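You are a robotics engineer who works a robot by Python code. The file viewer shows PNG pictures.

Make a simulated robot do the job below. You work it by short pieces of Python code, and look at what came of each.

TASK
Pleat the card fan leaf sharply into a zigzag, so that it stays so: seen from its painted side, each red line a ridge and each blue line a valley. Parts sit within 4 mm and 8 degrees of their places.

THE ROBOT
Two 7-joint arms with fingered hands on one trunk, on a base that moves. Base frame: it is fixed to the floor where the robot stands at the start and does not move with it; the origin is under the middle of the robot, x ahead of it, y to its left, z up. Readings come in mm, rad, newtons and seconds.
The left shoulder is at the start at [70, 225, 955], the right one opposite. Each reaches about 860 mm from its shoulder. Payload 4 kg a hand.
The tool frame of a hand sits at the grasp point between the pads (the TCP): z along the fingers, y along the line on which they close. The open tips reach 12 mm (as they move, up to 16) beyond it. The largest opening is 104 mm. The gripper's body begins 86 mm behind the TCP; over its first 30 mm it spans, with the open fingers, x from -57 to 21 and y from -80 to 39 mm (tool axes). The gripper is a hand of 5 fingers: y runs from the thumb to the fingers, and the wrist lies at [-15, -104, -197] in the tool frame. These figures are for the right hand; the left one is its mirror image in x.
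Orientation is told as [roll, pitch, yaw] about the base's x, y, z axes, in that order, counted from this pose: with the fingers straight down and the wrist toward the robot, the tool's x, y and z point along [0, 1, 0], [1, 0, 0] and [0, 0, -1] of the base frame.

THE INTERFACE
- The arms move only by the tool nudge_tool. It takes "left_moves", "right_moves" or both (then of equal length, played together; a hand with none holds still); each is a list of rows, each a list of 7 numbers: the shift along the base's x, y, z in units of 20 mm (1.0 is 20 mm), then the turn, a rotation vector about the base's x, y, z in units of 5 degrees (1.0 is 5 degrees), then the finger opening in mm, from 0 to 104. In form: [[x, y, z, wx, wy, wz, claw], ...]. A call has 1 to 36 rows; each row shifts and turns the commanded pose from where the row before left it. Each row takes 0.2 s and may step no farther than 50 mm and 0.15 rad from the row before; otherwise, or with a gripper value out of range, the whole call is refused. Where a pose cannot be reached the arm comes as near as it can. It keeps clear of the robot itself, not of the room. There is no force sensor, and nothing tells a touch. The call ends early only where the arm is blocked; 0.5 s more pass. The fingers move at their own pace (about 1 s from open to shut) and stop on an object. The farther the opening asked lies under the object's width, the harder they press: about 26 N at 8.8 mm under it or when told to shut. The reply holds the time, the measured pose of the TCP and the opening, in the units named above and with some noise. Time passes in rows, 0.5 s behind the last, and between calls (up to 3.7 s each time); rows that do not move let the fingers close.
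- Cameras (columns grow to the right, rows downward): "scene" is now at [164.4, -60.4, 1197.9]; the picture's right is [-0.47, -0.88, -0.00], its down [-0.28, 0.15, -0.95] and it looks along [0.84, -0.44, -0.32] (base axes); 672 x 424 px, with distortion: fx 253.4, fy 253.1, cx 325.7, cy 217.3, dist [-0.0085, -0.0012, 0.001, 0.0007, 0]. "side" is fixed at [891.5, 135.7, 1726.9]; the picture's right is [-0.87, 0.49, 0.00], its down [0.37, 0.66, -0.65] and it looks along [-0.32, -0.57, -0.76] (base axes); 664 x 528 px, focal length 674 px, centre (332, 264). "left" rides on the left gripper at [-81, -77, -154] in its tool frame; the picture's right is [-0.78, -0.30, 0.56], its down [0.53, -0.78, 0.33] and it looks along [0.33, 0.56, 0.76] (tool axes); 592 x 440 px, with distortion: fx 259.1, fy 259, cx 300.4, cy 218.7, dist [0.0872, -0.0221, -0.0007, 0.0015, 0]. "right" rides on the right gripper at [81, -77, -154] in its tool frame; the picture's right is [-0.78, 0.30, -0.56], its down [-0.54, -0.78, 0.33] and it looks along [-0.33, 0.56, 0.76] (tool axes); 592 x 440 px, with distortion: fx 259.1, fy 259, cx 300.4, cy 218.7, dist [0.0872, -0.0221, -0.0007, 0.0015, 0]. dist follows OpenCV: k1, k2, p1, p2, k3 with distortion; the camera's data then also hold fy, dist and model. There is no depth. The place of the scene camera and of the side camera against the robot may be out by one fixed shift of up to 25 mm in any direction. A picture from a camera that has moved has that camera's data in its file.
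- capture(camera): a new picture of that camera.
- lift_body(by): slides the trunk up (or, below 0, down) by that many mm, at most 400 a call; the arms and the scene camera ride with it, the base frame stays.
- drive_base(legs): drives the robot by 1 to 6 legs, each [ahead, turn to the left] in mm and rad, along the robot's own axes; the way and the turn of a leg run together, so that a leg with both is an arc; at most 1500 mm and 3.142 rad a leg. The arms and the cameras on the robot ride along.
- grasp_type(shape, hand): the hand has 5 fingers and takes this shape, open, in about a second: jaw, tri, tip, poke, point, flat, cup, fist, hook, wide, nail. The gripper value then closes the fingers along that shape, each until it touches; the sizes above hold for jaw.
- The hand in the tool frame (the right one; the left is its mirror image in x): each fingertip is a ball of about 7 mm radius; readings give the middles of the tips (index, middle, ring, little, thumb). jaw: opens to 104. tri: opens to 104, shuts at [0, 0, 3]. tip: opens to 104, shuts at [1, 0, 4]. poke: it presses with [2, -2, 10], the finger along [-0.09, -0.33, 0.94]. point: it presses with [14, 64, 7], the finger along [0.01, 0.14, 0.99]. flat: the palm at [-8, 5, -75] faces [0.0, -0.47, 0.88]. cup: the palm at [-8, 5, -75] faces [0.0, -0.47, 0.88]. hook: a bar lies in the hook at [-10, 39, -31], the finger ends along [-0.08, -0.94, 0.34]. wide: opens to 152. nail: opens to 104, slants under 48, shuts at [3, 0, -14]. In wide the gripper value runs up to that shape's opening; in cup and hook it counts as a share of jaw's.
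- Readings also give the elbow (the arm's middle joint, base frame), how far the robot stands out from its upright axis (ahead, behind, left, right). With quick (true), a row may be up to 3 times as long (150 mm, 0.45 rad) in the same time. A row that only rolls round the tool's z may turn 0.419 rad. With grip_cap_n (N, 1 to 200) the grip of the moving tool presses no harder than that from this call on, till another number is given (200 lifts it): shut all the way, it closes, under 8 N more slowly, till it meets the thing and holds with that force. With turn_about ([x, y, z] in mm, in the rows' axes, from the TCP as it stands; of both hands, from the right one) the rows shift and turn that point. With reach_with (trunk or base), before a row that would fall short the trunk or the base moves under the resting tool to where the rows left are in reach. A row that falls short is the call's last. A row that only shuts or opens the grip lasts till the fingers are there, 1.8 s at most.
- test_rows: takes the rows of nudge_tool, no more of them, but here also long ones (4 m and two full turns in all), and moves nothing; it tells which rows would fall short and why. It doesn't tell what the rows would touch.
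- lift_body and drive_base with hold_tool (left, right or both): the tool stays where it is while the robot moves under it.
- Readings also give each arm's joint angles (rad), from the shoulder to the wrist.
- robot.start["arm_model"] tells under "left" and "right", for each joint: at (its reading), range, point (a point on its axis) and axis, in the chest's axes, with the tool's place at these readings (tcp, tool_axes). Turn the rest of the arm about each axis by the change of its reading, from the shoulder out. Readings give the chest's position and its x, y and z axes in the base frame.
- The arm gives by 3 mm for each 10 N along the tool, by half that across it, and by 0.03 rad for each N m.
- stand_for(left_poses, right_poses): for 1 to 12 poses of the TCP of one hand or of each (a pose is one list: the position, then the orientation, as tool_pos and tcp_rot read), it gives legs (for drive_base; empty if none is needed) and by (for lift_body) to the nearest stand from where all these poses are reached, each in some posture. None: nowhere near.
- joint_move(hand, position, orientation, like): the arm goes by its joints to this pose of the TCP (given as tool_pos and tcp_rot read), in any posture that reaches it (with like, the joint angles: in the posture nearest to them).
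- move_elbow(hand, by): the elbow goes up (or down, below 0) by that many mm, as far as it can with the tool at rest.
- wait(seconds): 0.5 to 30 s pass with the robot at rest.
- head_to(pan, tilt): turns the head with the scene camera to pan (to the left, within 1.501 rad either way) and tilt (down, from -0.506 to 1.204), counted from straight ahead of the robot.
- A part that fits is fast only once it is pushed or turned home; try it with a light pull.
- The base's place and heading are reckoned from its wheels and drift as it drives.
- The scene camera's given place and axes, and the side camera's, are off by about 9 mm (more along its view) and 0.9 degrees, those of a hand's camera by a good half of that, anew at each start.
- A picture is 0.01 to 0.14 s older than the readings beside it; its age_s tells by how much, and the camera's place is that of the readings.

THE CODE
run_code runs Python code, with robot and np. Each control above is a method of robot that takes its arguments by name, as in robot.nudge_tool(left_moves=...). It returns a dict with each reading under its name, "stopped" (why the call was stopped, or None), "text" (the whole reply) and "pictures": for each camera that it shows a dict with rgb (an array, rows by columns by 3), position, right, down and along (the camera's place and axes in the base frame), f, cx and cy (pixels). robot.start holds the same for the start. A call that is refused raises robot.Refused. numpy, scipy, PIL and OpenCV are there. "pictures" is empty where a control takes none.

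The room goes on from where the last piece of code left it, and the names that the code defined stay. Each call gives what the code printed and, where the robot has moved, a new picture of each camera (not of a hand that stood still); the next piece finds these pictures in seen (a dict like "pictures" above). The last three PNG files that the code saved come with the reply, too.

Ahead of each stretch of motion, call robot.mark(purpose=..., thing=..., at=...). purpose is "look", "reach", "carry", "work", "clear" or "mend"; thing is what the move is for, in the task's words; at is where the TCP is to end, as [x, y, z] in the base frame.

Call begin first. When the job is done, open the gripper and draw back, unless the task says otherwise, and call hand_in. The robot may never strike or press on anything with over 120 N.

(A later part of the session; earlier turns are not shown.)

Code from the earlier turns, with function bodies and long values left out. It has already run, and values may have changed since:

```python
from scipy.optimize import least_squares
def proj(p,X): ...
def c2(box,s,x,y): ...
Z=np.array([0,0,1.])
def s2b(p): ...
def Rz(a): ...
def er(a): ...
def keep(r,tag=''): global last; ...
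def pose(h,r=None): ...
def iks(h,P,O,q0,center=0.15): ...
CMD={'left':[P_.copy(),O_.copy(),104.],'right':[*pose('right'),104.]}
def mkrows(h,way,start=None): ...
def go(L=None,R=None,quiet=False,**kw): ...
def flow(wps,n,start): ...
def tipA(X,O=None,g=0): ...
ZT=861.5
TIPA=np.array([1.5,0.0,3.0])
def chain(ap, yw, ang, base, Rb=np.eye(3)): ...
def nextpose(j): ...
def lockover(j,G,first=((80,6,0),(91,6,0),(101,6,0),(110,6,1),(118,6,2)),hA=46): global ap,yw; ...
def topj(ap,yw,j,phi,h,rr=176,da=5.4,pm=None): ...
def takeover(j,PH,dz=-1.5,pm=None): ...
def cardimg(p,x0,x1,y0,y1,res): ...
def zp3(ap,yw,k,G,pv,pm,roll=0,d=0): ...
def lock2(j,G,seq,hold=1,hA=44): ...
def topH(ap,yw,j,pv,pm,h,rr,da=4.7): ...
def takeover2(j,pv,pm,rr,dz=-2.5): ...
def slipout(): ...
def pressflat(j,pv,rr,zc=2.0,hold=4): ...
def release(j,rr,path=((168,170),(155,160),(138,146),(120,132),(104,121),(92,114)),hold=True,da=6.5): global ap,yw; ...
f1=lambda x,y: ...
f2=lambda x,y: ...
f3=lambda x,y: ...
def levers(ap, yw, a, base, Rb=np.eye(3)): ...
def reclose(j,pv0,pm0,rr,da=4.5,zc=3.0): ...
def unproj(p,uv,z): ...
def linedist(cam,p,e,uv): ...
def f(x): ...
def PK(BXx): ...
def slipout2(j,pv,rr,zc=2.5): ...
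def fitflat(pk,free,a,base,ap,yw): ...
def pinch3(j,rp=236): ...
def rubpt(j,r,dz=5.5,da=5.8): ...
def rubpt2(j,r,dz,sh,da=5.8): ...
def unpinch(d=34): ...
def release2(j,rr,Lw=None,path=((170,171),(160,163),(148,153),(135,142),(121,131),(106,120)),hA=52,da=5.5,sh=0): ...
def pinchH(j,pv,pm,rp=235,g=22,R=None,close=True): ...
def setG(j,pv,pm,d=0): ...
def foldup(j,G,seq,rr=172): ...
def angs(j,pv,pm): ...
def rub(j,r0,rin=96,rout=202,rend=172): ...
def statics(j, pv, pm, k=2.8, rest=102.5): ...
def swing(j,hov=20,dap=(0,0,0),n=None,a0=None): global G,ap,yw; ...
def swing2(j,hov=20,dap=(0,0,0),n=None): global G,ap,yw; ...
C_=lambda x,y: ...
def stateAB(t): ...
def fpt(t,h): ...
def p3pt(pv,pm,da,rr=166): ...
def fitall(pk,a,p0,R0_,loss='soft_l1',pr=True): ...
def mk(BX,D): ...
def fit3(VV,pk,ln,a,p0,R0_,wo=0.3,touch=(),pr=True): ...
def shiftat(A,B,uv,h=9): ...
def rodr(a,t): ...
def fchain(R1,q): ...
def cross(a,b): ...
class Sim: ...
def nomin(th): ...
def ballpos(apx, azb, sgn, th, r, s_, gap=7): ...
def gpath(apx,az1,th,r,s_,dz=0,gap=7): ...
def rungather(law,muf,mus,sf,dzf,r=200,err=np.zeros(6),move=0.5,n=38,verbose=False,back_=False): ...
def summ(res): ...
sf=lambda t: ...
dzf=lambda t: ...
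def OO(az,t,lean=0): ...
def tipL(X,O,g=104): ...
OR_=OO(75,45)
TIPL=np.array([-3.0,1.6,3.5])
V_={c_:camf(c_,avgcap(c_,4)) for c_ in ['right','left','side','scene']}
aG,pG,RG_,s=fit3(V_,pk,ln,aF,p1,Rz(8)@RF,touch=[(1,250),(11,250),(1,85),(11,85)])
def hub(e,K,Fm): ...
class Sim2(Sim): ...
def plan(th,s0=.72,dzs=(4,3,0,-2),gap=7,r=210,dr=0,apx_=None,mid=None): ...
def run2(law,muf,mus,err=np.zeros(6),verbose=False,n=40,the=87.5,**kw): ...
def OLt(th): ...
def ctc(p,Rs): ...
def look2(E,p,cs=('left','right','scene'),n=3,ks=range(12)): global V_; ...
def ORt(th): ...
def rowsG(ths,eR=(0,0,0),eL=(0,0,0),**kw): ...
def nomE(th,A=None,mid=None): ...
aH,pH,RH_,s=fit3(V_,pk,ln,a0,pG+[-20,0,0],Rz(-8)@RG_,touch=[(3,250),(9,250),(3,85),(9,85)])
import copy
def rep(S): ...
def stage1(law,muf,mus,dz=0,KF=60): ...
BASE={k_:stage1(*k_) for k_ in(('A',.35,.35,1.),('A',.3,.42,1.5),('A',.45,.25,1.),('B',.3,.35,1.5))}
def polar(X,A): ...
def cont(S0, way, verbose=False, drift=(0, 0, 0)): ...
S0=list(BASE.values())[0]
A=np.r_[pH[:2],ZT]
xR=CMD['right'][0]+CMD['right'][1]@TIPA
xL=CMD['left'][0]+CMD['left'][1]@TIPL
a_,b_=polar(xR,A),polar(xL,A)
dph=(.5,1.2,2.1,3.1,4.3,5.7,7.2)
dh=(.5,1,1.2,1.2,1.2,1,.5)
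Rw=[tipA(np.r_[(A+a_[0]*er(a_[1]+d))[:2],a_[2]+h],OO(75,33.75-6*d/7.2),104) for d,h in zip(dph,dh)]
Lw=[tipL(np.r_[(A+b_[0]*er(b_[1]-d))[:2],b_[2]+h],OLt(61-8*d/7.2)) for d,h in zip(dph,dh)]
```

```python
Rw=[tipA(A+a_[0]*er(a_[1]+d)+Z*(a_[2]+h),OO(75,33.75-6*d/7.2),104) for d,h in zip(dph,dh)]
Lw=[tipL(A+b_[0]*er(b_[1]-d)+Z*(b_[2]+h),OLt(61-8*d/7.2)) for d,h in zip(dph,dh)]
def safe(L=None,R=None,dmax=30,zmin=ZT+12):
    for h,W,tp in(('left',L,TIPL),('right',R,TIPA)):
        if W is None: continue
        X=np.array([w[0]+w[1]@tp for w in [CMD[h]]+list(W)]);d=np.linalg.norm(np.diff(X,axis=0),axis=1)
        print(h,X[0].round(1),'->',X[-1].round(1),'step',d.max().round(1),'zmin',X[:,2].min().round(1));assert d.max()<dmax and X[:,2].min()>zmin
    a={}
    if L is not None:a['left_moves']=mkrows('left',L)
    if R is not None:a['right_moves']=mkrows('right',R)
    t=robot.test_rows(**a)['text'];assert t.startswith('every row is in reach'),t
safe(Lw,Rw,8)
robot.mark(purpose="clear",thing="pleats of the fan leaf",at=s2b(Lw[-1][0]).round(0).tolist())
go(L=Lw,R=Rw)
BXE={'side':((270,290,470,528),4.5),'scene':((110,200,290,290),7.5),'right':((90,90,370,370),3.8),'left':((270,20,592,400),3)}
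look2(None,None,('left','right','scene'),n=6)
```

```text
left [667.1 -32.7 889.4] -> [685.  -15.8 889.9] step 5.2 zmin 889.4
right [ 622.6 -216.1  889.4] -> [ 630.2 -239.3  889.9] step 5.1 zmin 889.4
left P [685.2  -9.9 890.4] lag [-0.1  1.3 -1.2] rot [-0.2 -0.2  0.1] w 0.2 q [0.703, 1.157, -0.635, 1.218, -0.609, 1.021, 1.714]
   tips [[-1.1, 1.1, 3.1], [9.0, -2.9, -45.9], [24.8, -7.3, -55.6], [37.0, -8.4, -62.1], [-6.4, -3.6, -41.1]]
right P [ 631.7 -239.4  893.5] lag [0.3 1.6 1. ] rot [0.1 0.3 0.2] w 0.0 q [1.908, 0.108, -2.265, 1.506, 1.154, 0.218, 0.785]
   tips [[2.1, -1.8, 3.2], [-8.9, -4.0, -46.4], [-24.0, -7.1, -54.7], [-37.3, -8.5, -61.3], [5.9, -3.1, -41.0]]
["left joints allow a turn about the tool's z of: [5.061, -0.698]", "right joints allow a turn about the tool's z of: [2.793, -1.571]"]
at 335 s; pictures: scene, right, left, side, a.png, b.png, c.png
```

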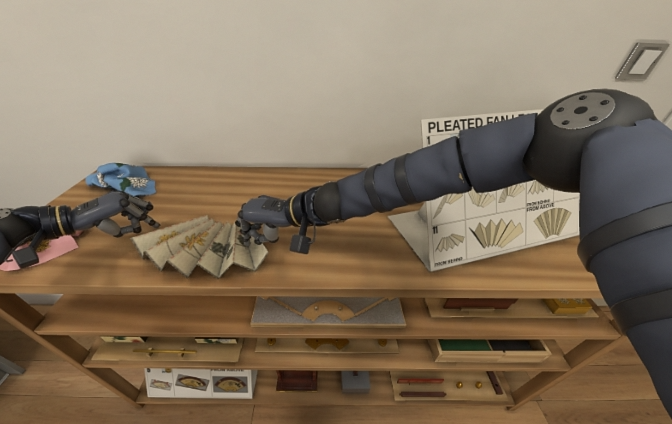

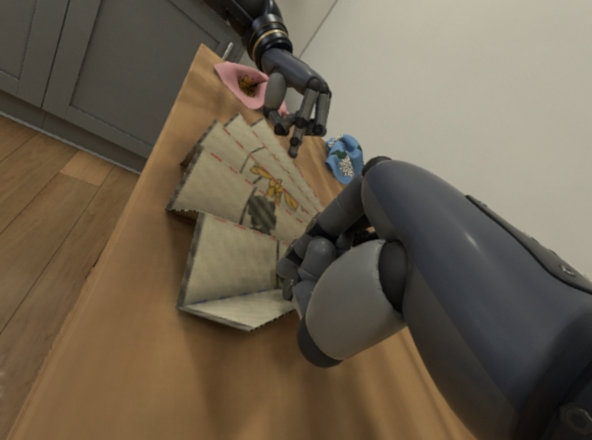

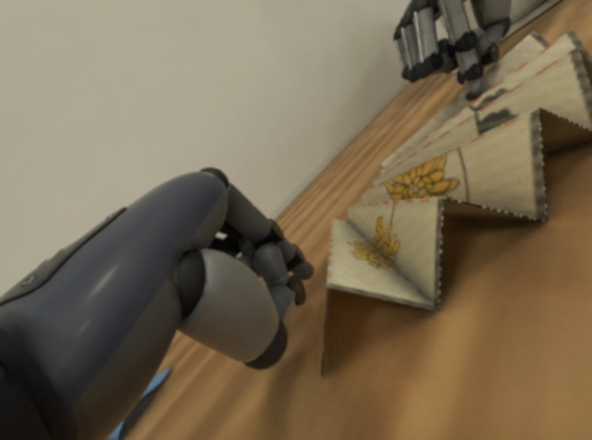

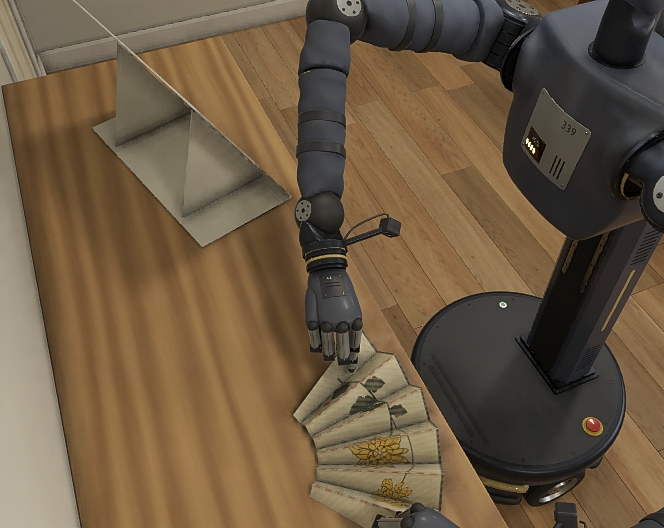

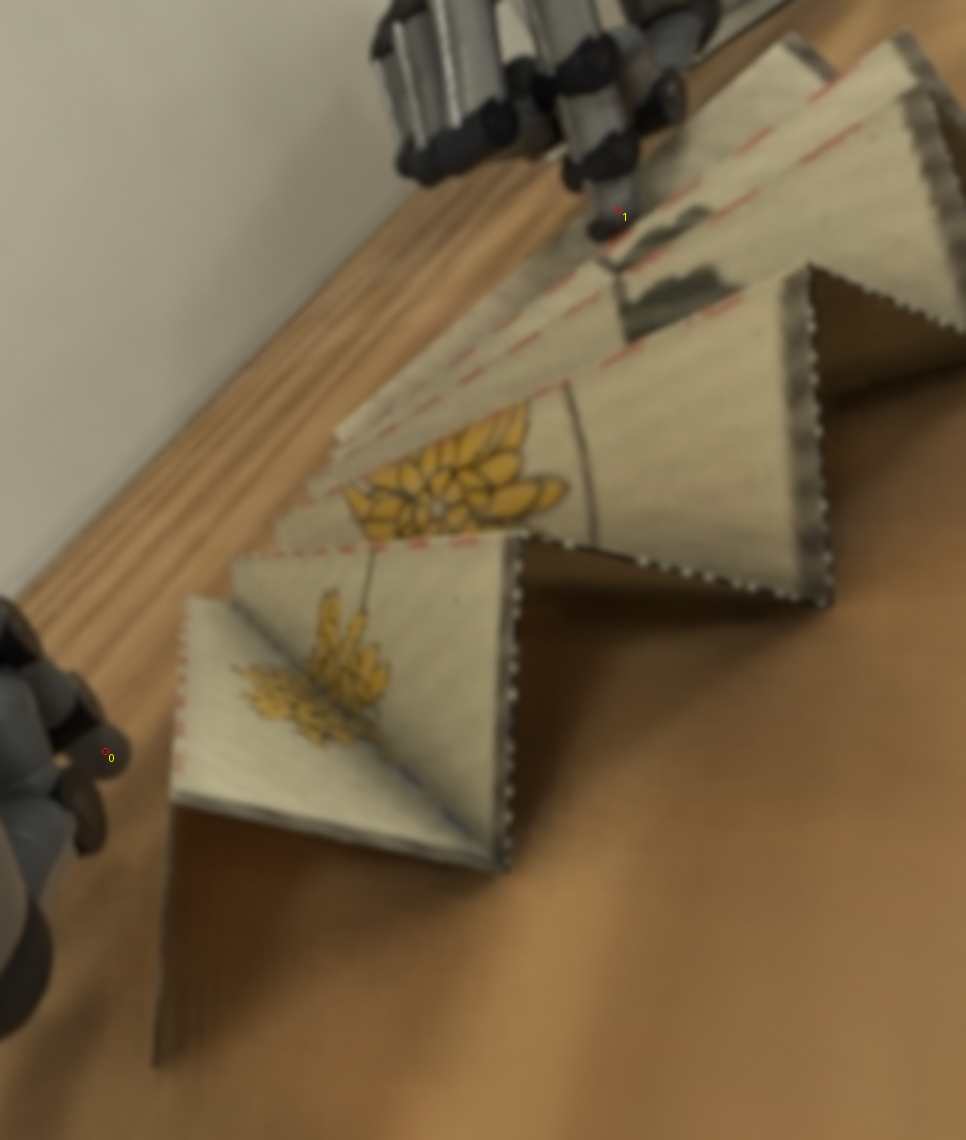

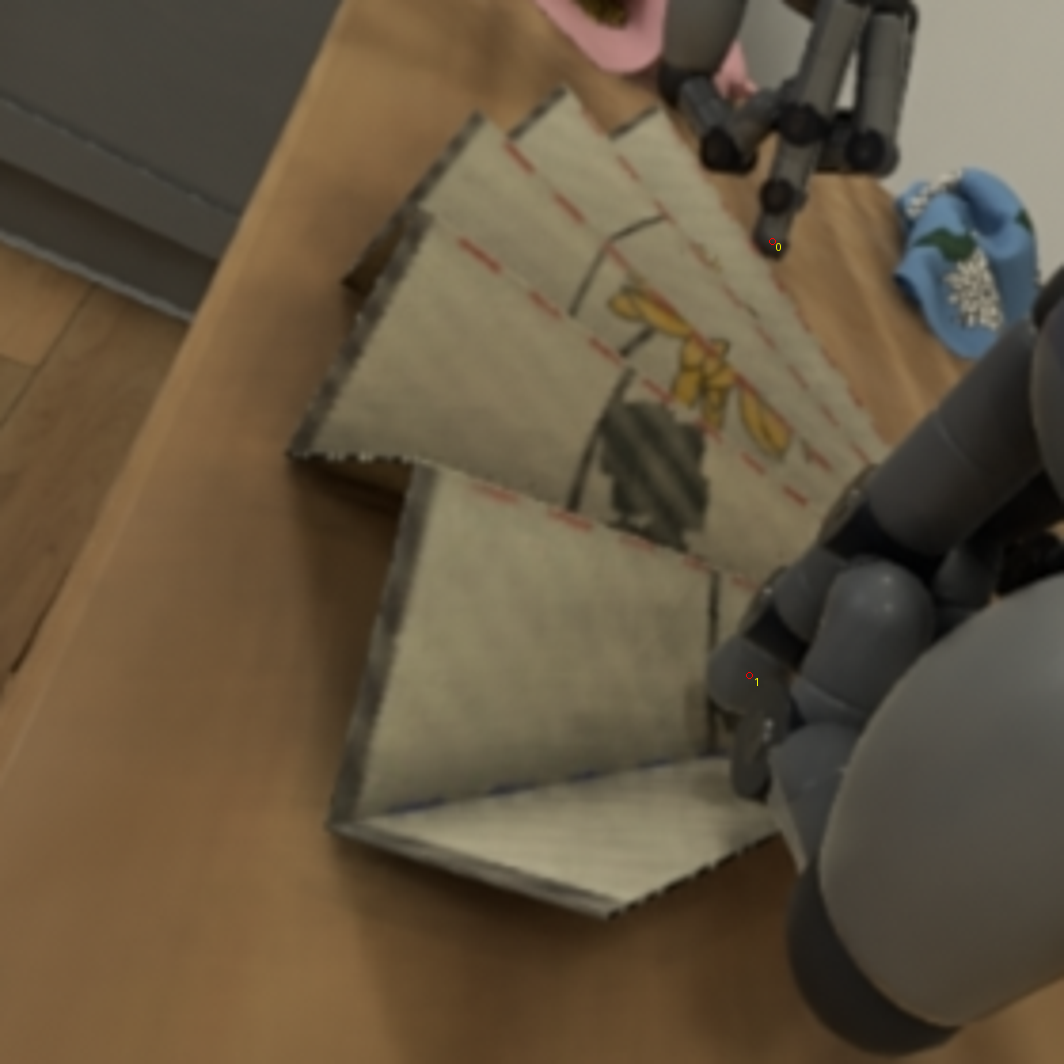

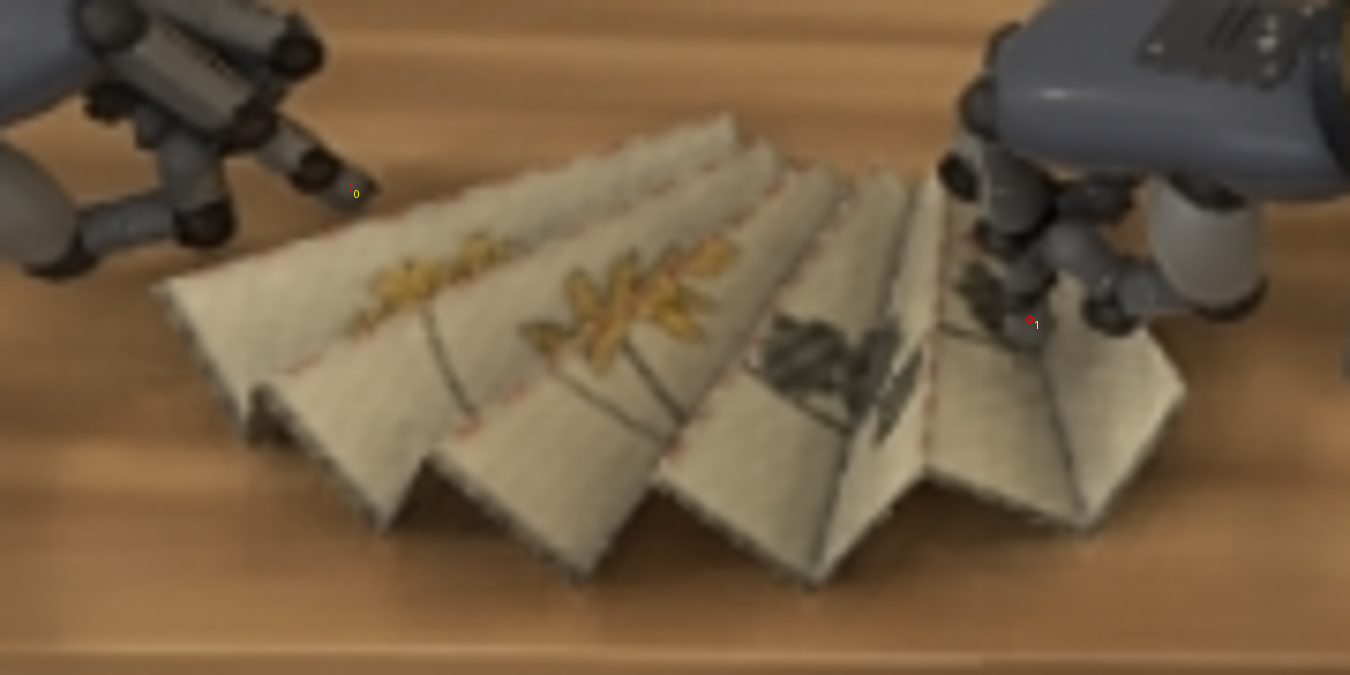

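```python
D4={'left':[(11,250,(156,1068)),(10,250,(168,799)),(9,250,(510,874)),(8,250,(526,533)),(7,250,(833,606)),(6,250,(811,262)),(4,250,(922,85)),(2,250,(906,29)),(0,250,(792,32)),(10,85,(188,596)),(8,85,(233,559)),(6,85,(276,521)),(4,85,(308,484)),(0,85,(333,432)),(9,0,(410,772))],
'right':[(0,250,(611,920)),(1,250,(327,828)),(2,250,(417,460)),(3,250,(286,456)),(4,250,(413,203)),(5,250,(343,282)),(6,250,(477,112)),(8,250,(565,85)),(10,250,(659,106)),(1,0,(590,774)),(2,0,(735,580))],
'scene':[(0,250,(1187,392)),(1,250,(1090,535)),(2,250,(927,476)),(3,250,(815,591)),(4,250,(653,477)),(5,250,(582,585)),(6,250,(425,457)),(7,250,(381,533)),(8,250,(256,383)),(9,250,(247,443)),(10,250,(152,290)),(10,85,(730,113)),(8,85,(768,140)),(6,85,(824,163)),(4,85,(880,170))]}
pk,ln=mk(BXE,D4)
aI,pI,RI_,s=fit3(V_,pk,ln,aG,pH,Rz(-3)@RG_,touch=[(1,250),(11,250),(1,85),(11,85)]);print(s.fun.round(1))
E,Rs=chain(pI,0,aI,1,RI_);print(np.c_[(pI+250*E).round(1),(pI+85*E).round(1),np.degrees(np.arctan2(E[:,1],E[:,0])).round(1)%360])
ctc(pI,Rs);print('slopes',[round(np.degrees(np.arccos(Rs[i][2,2]))) for i in range(1,12)])
look2(E,pI,('side',))
```

```text
ang [  94.4  -91.   100.  -106.3  107.3 -104.5  105.4 -104.3  103.   -99.3] 
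 sd [0.6 0.7 0.8 0.8 0.7 0.7 0.6 0.5 0.6 0.5] apex [ 804.5 -165.   858.2] rms 0.6 {'left': array([-0.1, -0.1]), 'right': array([-0.5,  0.2]), 'scene': array([0.2, 0.3])}
[-0.1  0.3  1.8 -0.  -0.4 -0.2 -1.2 -0.4  0.6  0.  -0.4  0.4  0.8 -0.3
  0.6 -0.3 -0.2  0.5 -0.8  0.1  0.3 -0.5  0.  -0.6 -0.2  0.   0.4  0.4
  0.2 -0.2 -0.1  0.2  0.7 -0.1 -0.4 -0.2  2.3  0.6 -0.9  0.7  0.  -0.4
 -0.3 -0.1 -0.3 -0.6  0.2  0.3 -0.3  0.6 -0.8 -0.3 -0.5  0.2 -0.3  0.7
 -0.   0.3  0.7 -0.3  0.6  0.2  0.3  0.1  0.4  0.2  0.7 -0.7  0.   0.2
 -0.1 -0.2 -0.8 -1.1 -0.3 -1.2 -1.4  1.9 -0.5 -0.5 -0.4 -0.8 -0.8 -0.
 -0.  -0.1  0.1  0.1  0.1]
[[ 593.1 -292.1  898.7  732.6 -208.2  871.9  211. ]
 [ 574.3 -262.5  859.9  726.3 -198.1  858.8  203. ]
 [ 565.5 -227.1  897.3  723.3 -186.1  871.5  194.6]
 [ 556.  -192.   859.7  720.  -174.2  858.7  186.2]
 [ 558.4 -160.7  901.6  720.8 -163.5  872.9  179. ]
 [ 557.  -129.7  859.6  720.4 -153.   858.7  171.9]
 [ 567.1  -99.7  901.2  723.8 -142.8  872.8  164.6]
 [ 574.   -68.3  860.   726.1 -132.1  858.8  157.2]
 [ 591.4  -41.6  901.5  732.1 -123.   872.9  149.9]
 [ 606.   -13.1  860.2  737.  -113.3  858.9  142.6]
 [ 630.7    9.7  900.2  745.4 -105.6  872.5  134.9]
 [ 653.7   34.4  860.2  753.2  -97.2  858.9  127.1]]
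right [ 629.6 -239.   889.8] r 191 s 0.55 gap 21.0
left [686.1 -12.8 888.7] r 195 s 0.59 gap 16.4
slopes [48, 46, 46, 54, 54, 53, 52, 53, 53, 50, 50]
at 335 s; pictures: a.png
```

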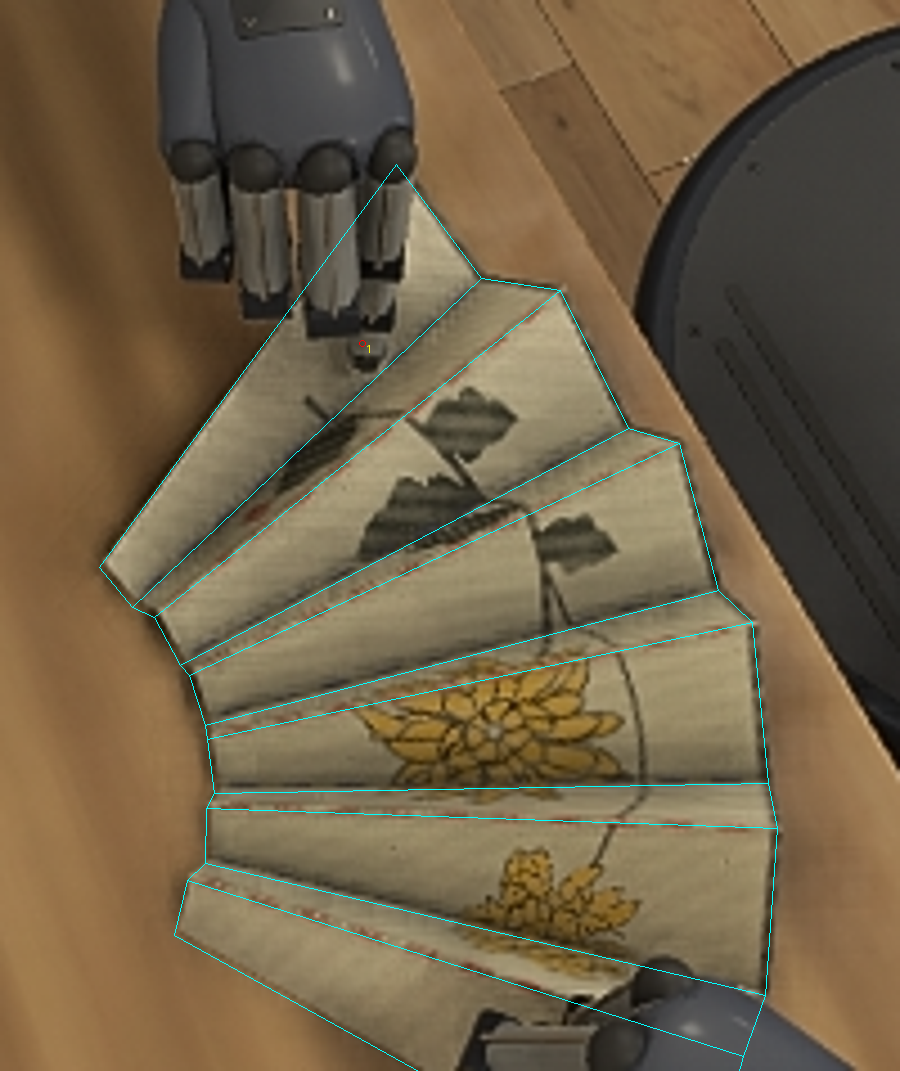

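```python
def fresh(muf,mus,p=None,R=None,a=None):
    S=Sim2((pI if p is None else p)+[0,0,3.3],RI_ if R is None else R,np.abs((aI if a is None else a)[1:]),'A',muf,mus);S.r[:]=np.radians(93.5);S.KF=60
    for _ in range(3): S.step([])
    return S
A=np.r_[pI[:2],ZT]
def low(S0,hR,hL,r,dph,verbose=True,slope=0):
    S=copy.deepcopy(S0);A=np.r_[S.p[:2],ZT]
    def touch(pn,h,lo,hi):
        from scipy.optimize import brentq
        return brentq(lambda az:np.dot(S.Rs[pn][:,2],A+r*er(az)+Z*h-S.p)-7,lo,hi)
    aR,aL=touch(1,hR,190,212),touch(10,hL,118,140)
    if verbose: print(' touch',round(aR,1),round(aL,1))
    hm=0;qm=S.q.copy();ds=list(np.arange(-.5,dph+.01,.25));n1=len(ds);ds+=list(np.arange(dph-.3,-3,-.4))
    for i,d in enumerate(ds):
        S.step([(1,1,A+r*er(aR-d)+Z*(hR+slope*max(d,0))),(10,1,A+r*er(aL+d)+Z*(hL+slope*max(d,0)))],it=3);hm=max(hm,(S.p[2]+250*S.E[3:10:2,2]-ZT).max())
        if i==n1-1: print('  in ',rep(S))
    print('  out',np.degrees(S.q).round(0).astype(int),S.p.round(0),'hmax',round(hm));return S
for mf,ms in((.35,.35),(.8,.35)):
    S0=fresh(mf,ms);print(mf,ms,rep(S0) if S0.ff else np.degrees(S0.q).round(0))
    for h,sl in((13,.3),(17,.4),(21,.5)):
        for dph in(4,6):
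            print('h',h,dph);low(S0,h,h,215,dph,False,sl)
```

```text
0.35 0.35 [ 94.  91. 100. 106. 106. 104. 105. 104. 103.  99.]
h 13 4
  in  [ 94 110 111 109 110 108 110 109 111 111] h[0 0 0 0 0 0] ct[213.19, 0.29, 210.66, 0.71] F[  1  26 -15][-11 -21 -13] p[ 801. -162.  861.]
  out [ 94 105 105 104 106 105 106 104 105 103] [ 800. -162.  861.] hmax 0
h 13 6
  in  [ 94 115 115 113 113 112 113 113 115 114] h[0 0 0 0 0 0] ct[210.72, 0.3, 208.26, 0.69] F[  1  27 -13][-12 -24 -13] p[ 798. -161.  861.]
  out [ 94 105 105 104 106 105 105 104 105 103] [ 796. -161.  861.] hmax 0
h 17 4
  in  [ 94 107 110 111 111 109 111 111 111 108] h[0 0 0 0 0 0] ct[213.07, 0.41, 209.88, 0.59] F[  1  26 -17][-12 -22 -13] p[ 800. -161.  861.]
  out [ 94 105 105 104 106 105 106 104 105 103] [ 799. -161.  861.] hmax 0
h 17 6
  in  [ 94 112 114 115 115 113 115 115 114 112] h[0 0 0 0 0 0] ct[210.55, 0.43, 207.41, 0.56] F[  1  27 -14][-12 -24 -14] p[ 798. -160.  861.]
  out [ 94 105 105 104 106 105 105 104 105 103] [ 795. -160.  861.] hmax 0
h 21 4
  in  [ 94 103 109 112 112 109 112 112 109 103] h[0 0 0 0 0 0] ct[211.42, 0.55, 208.47, 0.45] F[  1  26 -16][-12 -22 -15] p[ 798. -160.  861.]
  out [ 94 102 105 104 106 105 106 104 104 102] [ 797. -160.  861.] hmax 0
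h 21 6
  in  [ 94 106 112 116 116 113 116 116 112 106] h[0 0 0 0 0 0] ct[208.58, 0.58, 205.77, 0.42] F[  1  28 -16][-13 -25 -16] p[ 795. -160.  861.]
  out [ 94 104 105 104 105 105 105 104 104 103] [ 792. -159.  861.] hmax 0
0.8 0.35 [ 94.  91. 100. 106. 106. 104. 105. 104. 103.  99.]
h 13 4
  in  [ 94 113 113 111 110 107 112 110 110 115] h[0 0 0 0 2 0] ct[214.65, 0.28, 214.43, 0.72] F[  3  24 -10][ -8 -21  -6] p[ 804. -165.  861.]
  out [ 94 105 106 104 106 105 106 104 105 103] [ 803. -165.  861.] hmax 2
h 13 6
  in  [ 94 119 114 116 115 108 117 115 111 123] h[0 2 0 0 4 0] ct[214.46, 0.3, 214.23, 0.7] F[  4  26 -10][ -8 -23  -5] p[ 803. -164.  861.]
  out [ 94 105 106 104 106 105 106 104 105 103] [ 803. -165.  861.] hmax 4
h 17 4
  in  [ 94 110 112 111 111 109 111 111 114 114] h[0 0 0 0 0 0] ct[214.89, 0.4, 214.31, 0.6] F[  3  26 -13][ -7 -21  -2] p[ 803. -164.  861.]
  out [ 94 105 106 104 106 105 106 104 105 103] [ 803. -165.  861.] hmax 0
h 17 6
  in  [ 94 118 118 115 115 113 115 115 118 118] h[0 0 0 0 0 0] ct[214.73, 0.41, 213.55, 0.58] F[ 5 24 -3][ -8 -23  -1] p[ 803. -163.  861.]
  out [ 94 105 106 104 106 105 106 104 105 103] [ 802. -164.  861.] hmax 0
h 21 4
  in  [ 94 108 112 113 112 110 112 112 114 113] h[0 0 0 0 0 0] ct[215.12, 0.52, 214.47, 0.49] F[  4  26 -13][ -8 -21  -2] p[ 803. -164.  861.]
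  out [ 94 105 106 104 106 105 106 104 105 103] [ 802. -165.  861.] hmax 0
h 21 6
  in  [ 94 116 117 117 116 114 116 117 118 117] h[0 0 0 0 0 0] ct[214.97, 0.54, 213.64, 0.46] F[ 5 26 -6][ -8 -23  -1] p[ 803. -163.  861.]
  out [ 94 105 106 104 106 105 106 104 105 103] [ 801. -164.  861.] hmax 0
at 335 s; pictures: none, as the robot has not moved
```

```python
def tri3(obs,X0):
    return least_squares(lambda X:np.concatenate([np.ravel(proj(V_[c_],s2b(X)))-np.array(c2(*BXE[c_],*p_)) for c_,p_ in obs]),X0)
Pr,Or=pose('right',last)
s1=tri3([('right',(762,745)),('scene',(1108,314)),('left',(662,102))],Pr);s2=tri3([('right',(865,955)),('scene',(1218,292))],Pr)
IP=Or.T@(s1.x-Pr);MCP=Or.T@(s2.x-Pr);print(IP.round(0),s1.fun.round(1),MCP.round(0),s2.fun.round(1))
HP=[(IP+(MCP-IP)*t,10+3*t) for t in np.linspace(0,1,6)]+[(np.array(p_),8) for p_ in last['right_fingertips'][1:]]+[(np.array([x_,30,-48.]),10) for x_ in(-11,-28,-43)]+[(np.array([x_,10,-38.+0.4*x_+4]),9) for x_ in(-11,-28,-43)]
def leafpts(p,E,ks):
    return np.array([p+r_*((1-t)*E[k_]+t*E[k_+1]) for k_ in ks for t in np.linspace(0,1,18) for r_ in np.linspace(85,250,56)])
LP=leafpts(pI,E,[0,1])
def clear(w,LP=LP): return np.round([np.linalg.norm(LP-(w[0]+w[1]@h_),axis=1).min()-r_ for h_,r_ in HP]).astype(int)
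print('then',clear((np.array([634.9,-252.8,893.4]),OR_),leafpts(pG,chain(pG,0,aG,1,RG_)[0],[0,1])))
from scipy.optimize import brentq
def touch(p,Rs,pn,r,h,lo,hi,gap=7): return brentq(lambda az:np.dot(Rs[pn][:,2],np.r_[p[:2],ZT]+r*er(az)+Z*h-p)-gap,lo,hi)
aR=touch(pI,Rs,2,215,17,190,212);aL=touch(pI,Rs,11,215,17,115,140);print(aR,aL)
for az,t in((75,28),(60,28),(50,28),(45,28),(50,22),(60,22)):
    w=tipA(A+215*er(aR+1)+Z*17,OO(az,t),104);print(az,t,clear(w),np.round(iks('right',w[0],w[1],np.array(last['right_joint angles']))[1:],2))
```

```text
[  8. -21. -23.] [ 1.7 -0.4 -0.1  0.2  2.4  1.2] [ -5. -45. -40.] [ 0.1 -0.  -0.   0.3]
then [  7   2  -3  -8 -11  -7  24  28  37  27  50  51  51  32  34  41]
200.70952544899532 128.79164506572175
75 28 [-1 -5 -9 -9 -6 -1 18 24 34 21 43 40 40 23 25 33] [0.   0.   0.49]
60 28 [ 4  0 -3 -3 -1  2 19 22 32 25 42 38 38 23 24 32] [0.   0.   0.72]
50 28 [ 8  5  3  3  5  7 20 21 29 28 41 37 37 23 23 30] [0.   0.   0.68]
45 28 [10  7  6  6  8 10 21 20 27 29 41 36 37 23 22 30] [0.   0.   0.65]
50 22 [11  8  6  5  5  7 24 25 32 31 42 37 37 25 25 32] [0.   0.   0.65]
60 22 [ 7  4  0 -2 -2  0 23 26 35 28 44 39 38 25 26 33] [0.   0.   0.69]
at 335 s; pictures: none, as the robot has not moved
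```

```python
OR2=OO(48,27);OL2=OO(-52,36)
def lowR(d,h=17): return tipA(A+215*er(aR-d)+Z*(h+.4*max(d,0)),OR2,104)
def lowL(d,h=17): return tipL(A+215*er(aL+d)+Z*(h+.4*max(d,0)),OL2)
Rw=flow([tipA(A+207*er(aR+2.2)+Z*28,OO(55,27),104),lowR(-1.6,18.5)],6,CMD['right'])
Lw=flow([tipL(A+207*er(aL-2.2)+Z*25,OL2),lowL(-1.8,17.5)],len(Rw),CMD['left'])
for w in Rw: print(clear(w).min(),np.linalg.norm(LP-(w[0]+w[1]@TIPA),axis=1).min().round(0),end=' | ')
ds=(-.5,.5,1.5,2.5,3.5,4.4,5.0)
Rw+=[lowR(d) for d in ds];Lw+=[lowL(d) for d in ds]
safe(Lw,Rw,12)
robot.mark(purpose="work",thing="end ridges of the fan leaf",at=s2b(Rw[-1][0]).round(0).tolist())
go(L=Lw,R=Rw)
BXE['left']=((250,20,592,420),2.8)
look2(None,None,('left','right','scene'),n=4)
```

```text
-1 20.0 | -3 20.0 | -4 20.0 | -2 20.0 | 2 18.0 | 4 12.0 | left [685.  -15.8 889.9] -> [655.7  -9.8 880.5] step 6.3 zmin 878.5
right [ 630.2 -239.3  889.9] -> [ 597.6 -223.2  880.5] step 7.7 zmin 878.5
left P [656.2  -3.9 882.7] lag [0.1 1.4 0.3] rot [-0.1 -0.4 -0. ] w 0.2 q [0.606, 1.267, -0.625, 1.342, -0.562, 0.958, 1.709]
   tips [[-1.1, 1.1, 3.1], [9.0, -2.9, -45.9], [24.8, -7.3, -55.6], [37.0, -8.4, -62.1], [-6.4, -3.6, -41.1]]
right P [ 595.8 -222.9  884.3] lag [-2.   2.3  1.1] rot [ 0.4 -0.3 -0. ] w 0.0 q [1.309, 0.208, -1.52, 1.813, 0.401, -0.883, 1.077]
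   tips [[1.2, 0.3, 3.2], [-8.9, -4.0, -46.4], [-24.0, -7.1, -54.7], [-37.3, -8.5, -61.3], [5.9, -3.1, -41.0]]
["left joints allow a turn about the tool's z of: [5.061, -0.698]", "right joints allow a turn about the tool's z of: [1.571, -0.698]"]
at 338 s; pictures: scene, right, left, side, a.png, b.png, c.png
```

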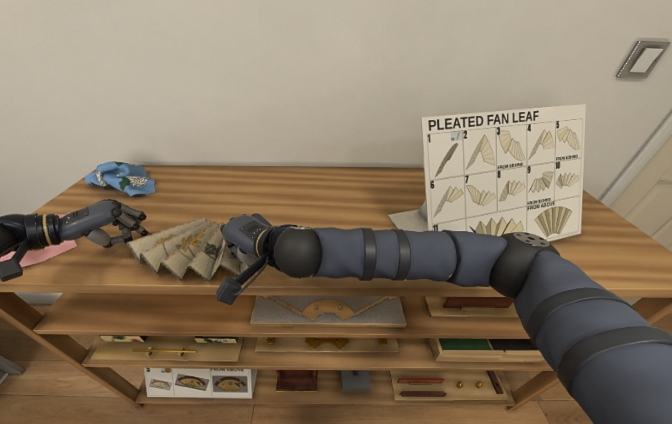

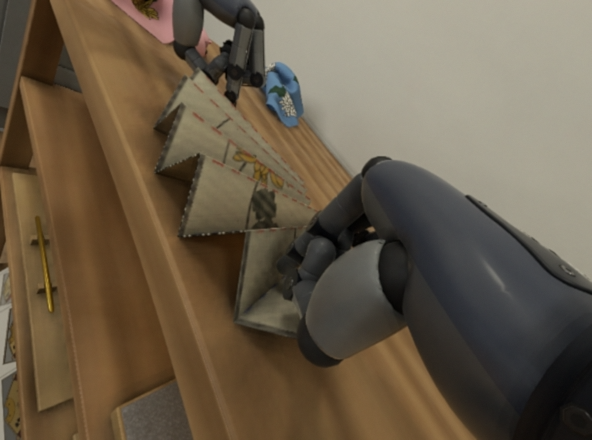

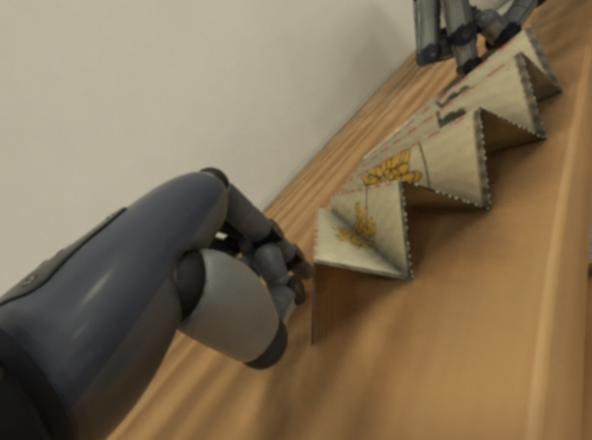

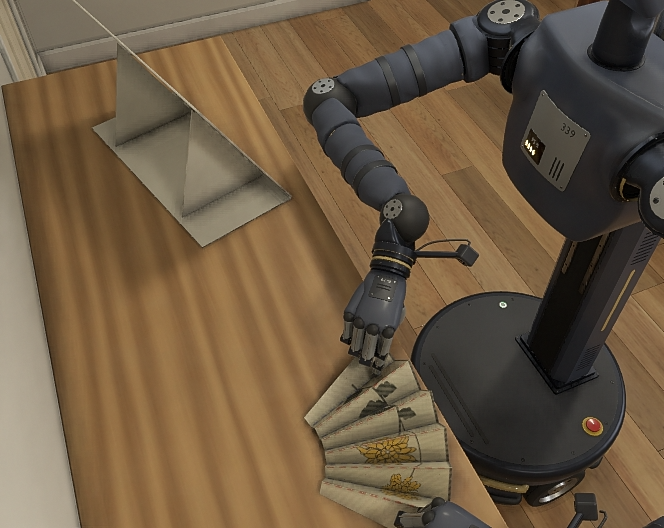

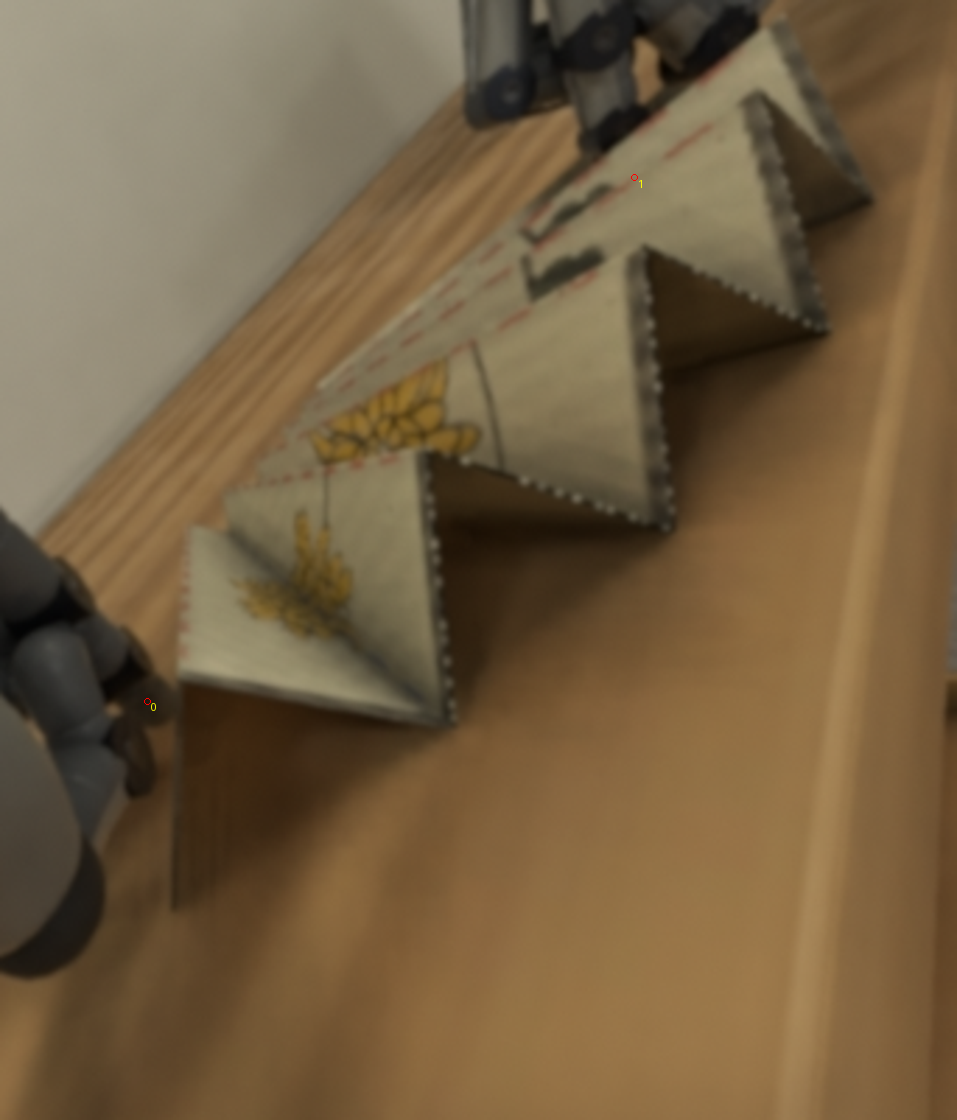

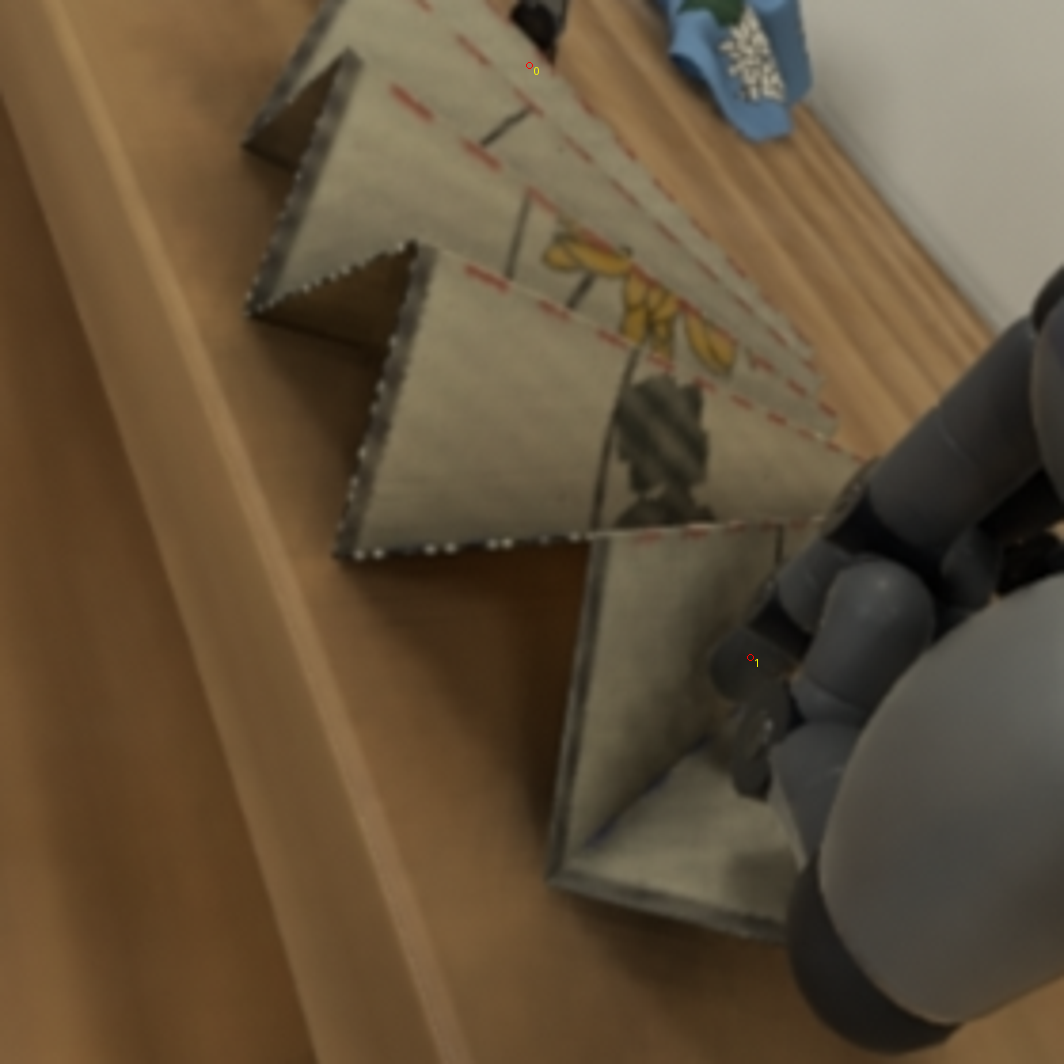

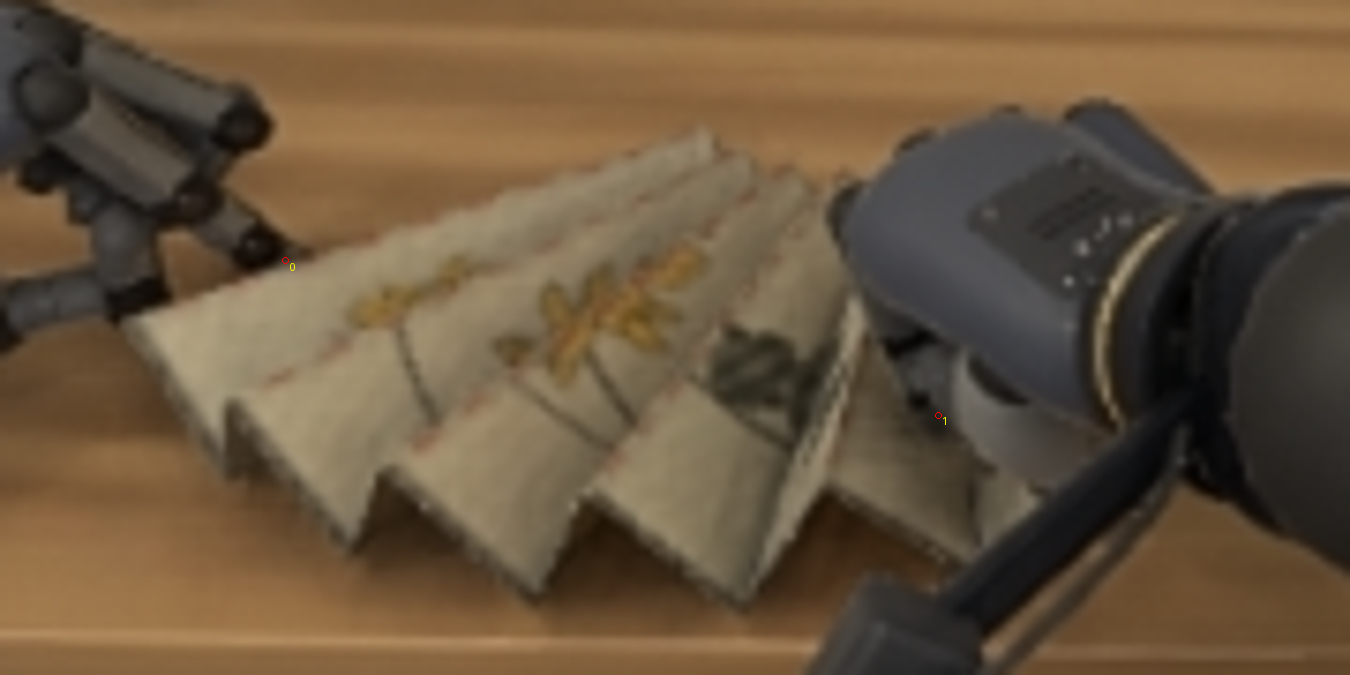

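```python
D5={'left':[(11,250,(175,911)),(10,250,(177,680)),(9,250,(457,728)),(8,250,(429,450)),(7,250,(676,532)),(6,250,(646,243)),(5,250,(832,333)),(4,250,(759,90)),(3,250,(873,202)),(2,250,(783,15)),(10,85,(190,524)),(8,85,(223,493)),(6,85,(256,461)),(0,85,(316,384))],
'right':[(1,250,(546,883)),(2,250,(590,537)),(3,250,(333,558)),(4,250,(414,238)),(5,250,(245,315)),(6,250,(354,48)),(7,250,(241,146)),(1,0,(690,757)),(2,0,(790,523))],
'scene':[(2,250,(828,490)),(3,250,(741,611)),(4,250,(582,496)),(5,250,(532,604)),(6,250,(382,470)),(7,250,(347,556)),(8,250,(230,398)),(9,250,(222,474)),(10,250,(120,322)),(10,85,(705,127))]}
pk,ln=mk(BXE,D5)
aJ,pJ,RJ_,s=fit3(V_,pk,ln,aI*1.08,pI+[-8,3,0],Rz(-3)@RI_,touch=[(1,250),(11,250),(1,85),(11,85)]);print(s.fun.round(1))
E,Rs=chain(pJ,0,aJ,1,RJ_);print(np.c_[(pJ+250*E).round(1),(pJ+85*E).round(1),np.degrees(np.arctan2(E[:,1],E[:,0])).round(1)%360])
ctc(pJ,Rs);print('slopes',[round(np.degrees(np.arccos(Rs[i][2,2]))) for i in range(1,12)])
look2(E,pJ,('side','right'))
```

```text
ang [ 100.1 -108.4  112.4 -115.1  115.2 -111.9  114.3 -116.1  109.7 -100.6] 
 sd [4.6 0.6 0.6 0.6 0.6 0.5 0.5 0.6 0.6 0.6] apex [ 795.3 -161.5  858.8] rms 0.68 {'left': array([-0.3, -0.9]), 'right': array([-0.6,  1.3]), 'scene': array([-0.9,  0.3])}
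[-0.1  0.4  0.7 -0.2 -0.8  0.3 -0.5 -0.6  0.1 -0.6 -0.2  0.5 -0.1  0.8
  0.4 -0.3  1.2  0.2  0.3  0.6 -1.2  0.1  0.1 -1.4  0.4 -1.  -0.2  0.4
  0.   0.5  2.8 -0.5  0.4  0.   2.4 -0.4 -0.7  0.4 -1.5 -0.3 -0.6  0.2
 -0.8 -0.4 -0.3  0.4  0.4 -0.4 -0.1  0.2  0.1 -0.5  0.3 -0.1 -0.9  0.3
  0.6  0.9  0.5 -0.3 -0.1  0.1 -0.1  0.  -0.7 -0.7 -0.8 -0.8 -0.1 -0.3
 -0.2  0.4 -0.3  0.1]
[[ 574.3 -272.2  895.7  720.2 -199.1  871.3  206.6]
 [ 557.6 -238.9  859.1  714.5 -187.8  858.9  198. ]
 [ 553.7 -209.   901.8  713.2 -177.6  873.4  191.1]
 [ 546.  -179.2  859.6  710.6 -167.5  859.1  184.1]
 [ 549.6 -151.4  903.7  711.8 -158.   874.1  177.6]
 [ 548.3 -123.4  859.6  711.3 -148.5  859.   171.2]
 [ 558.1  -96.3  903.2  714.7 -139.3  873.9  164.6]
 [ 563.7  -67.3  860.1  716.6 -129.5  859.2  157.9]
 [ 579.3  -44.1  904.2  721.9 -121.6  874.2  151.5]
 [ 589.9  -19.   859.6  725.5 -113.   859.1  145.2]
 [ 613.4    5.   899.7  733.5 -104.9  872.7  137.6]
 [ 634.7   30.1  859.2  740.7  -96.3  858.9  130. ]]
right [ 596.1 -220.8  881.6] r 209 s 0.49 gap 8.5
left [657.   -6.7 880.8] r 209 s 0.48 gap 8.5
slopes [45, 55, 54, 58, 58, 57, 56, 58, 59, 51, 51]
at 338 s; pictures: a.png, b.png
```

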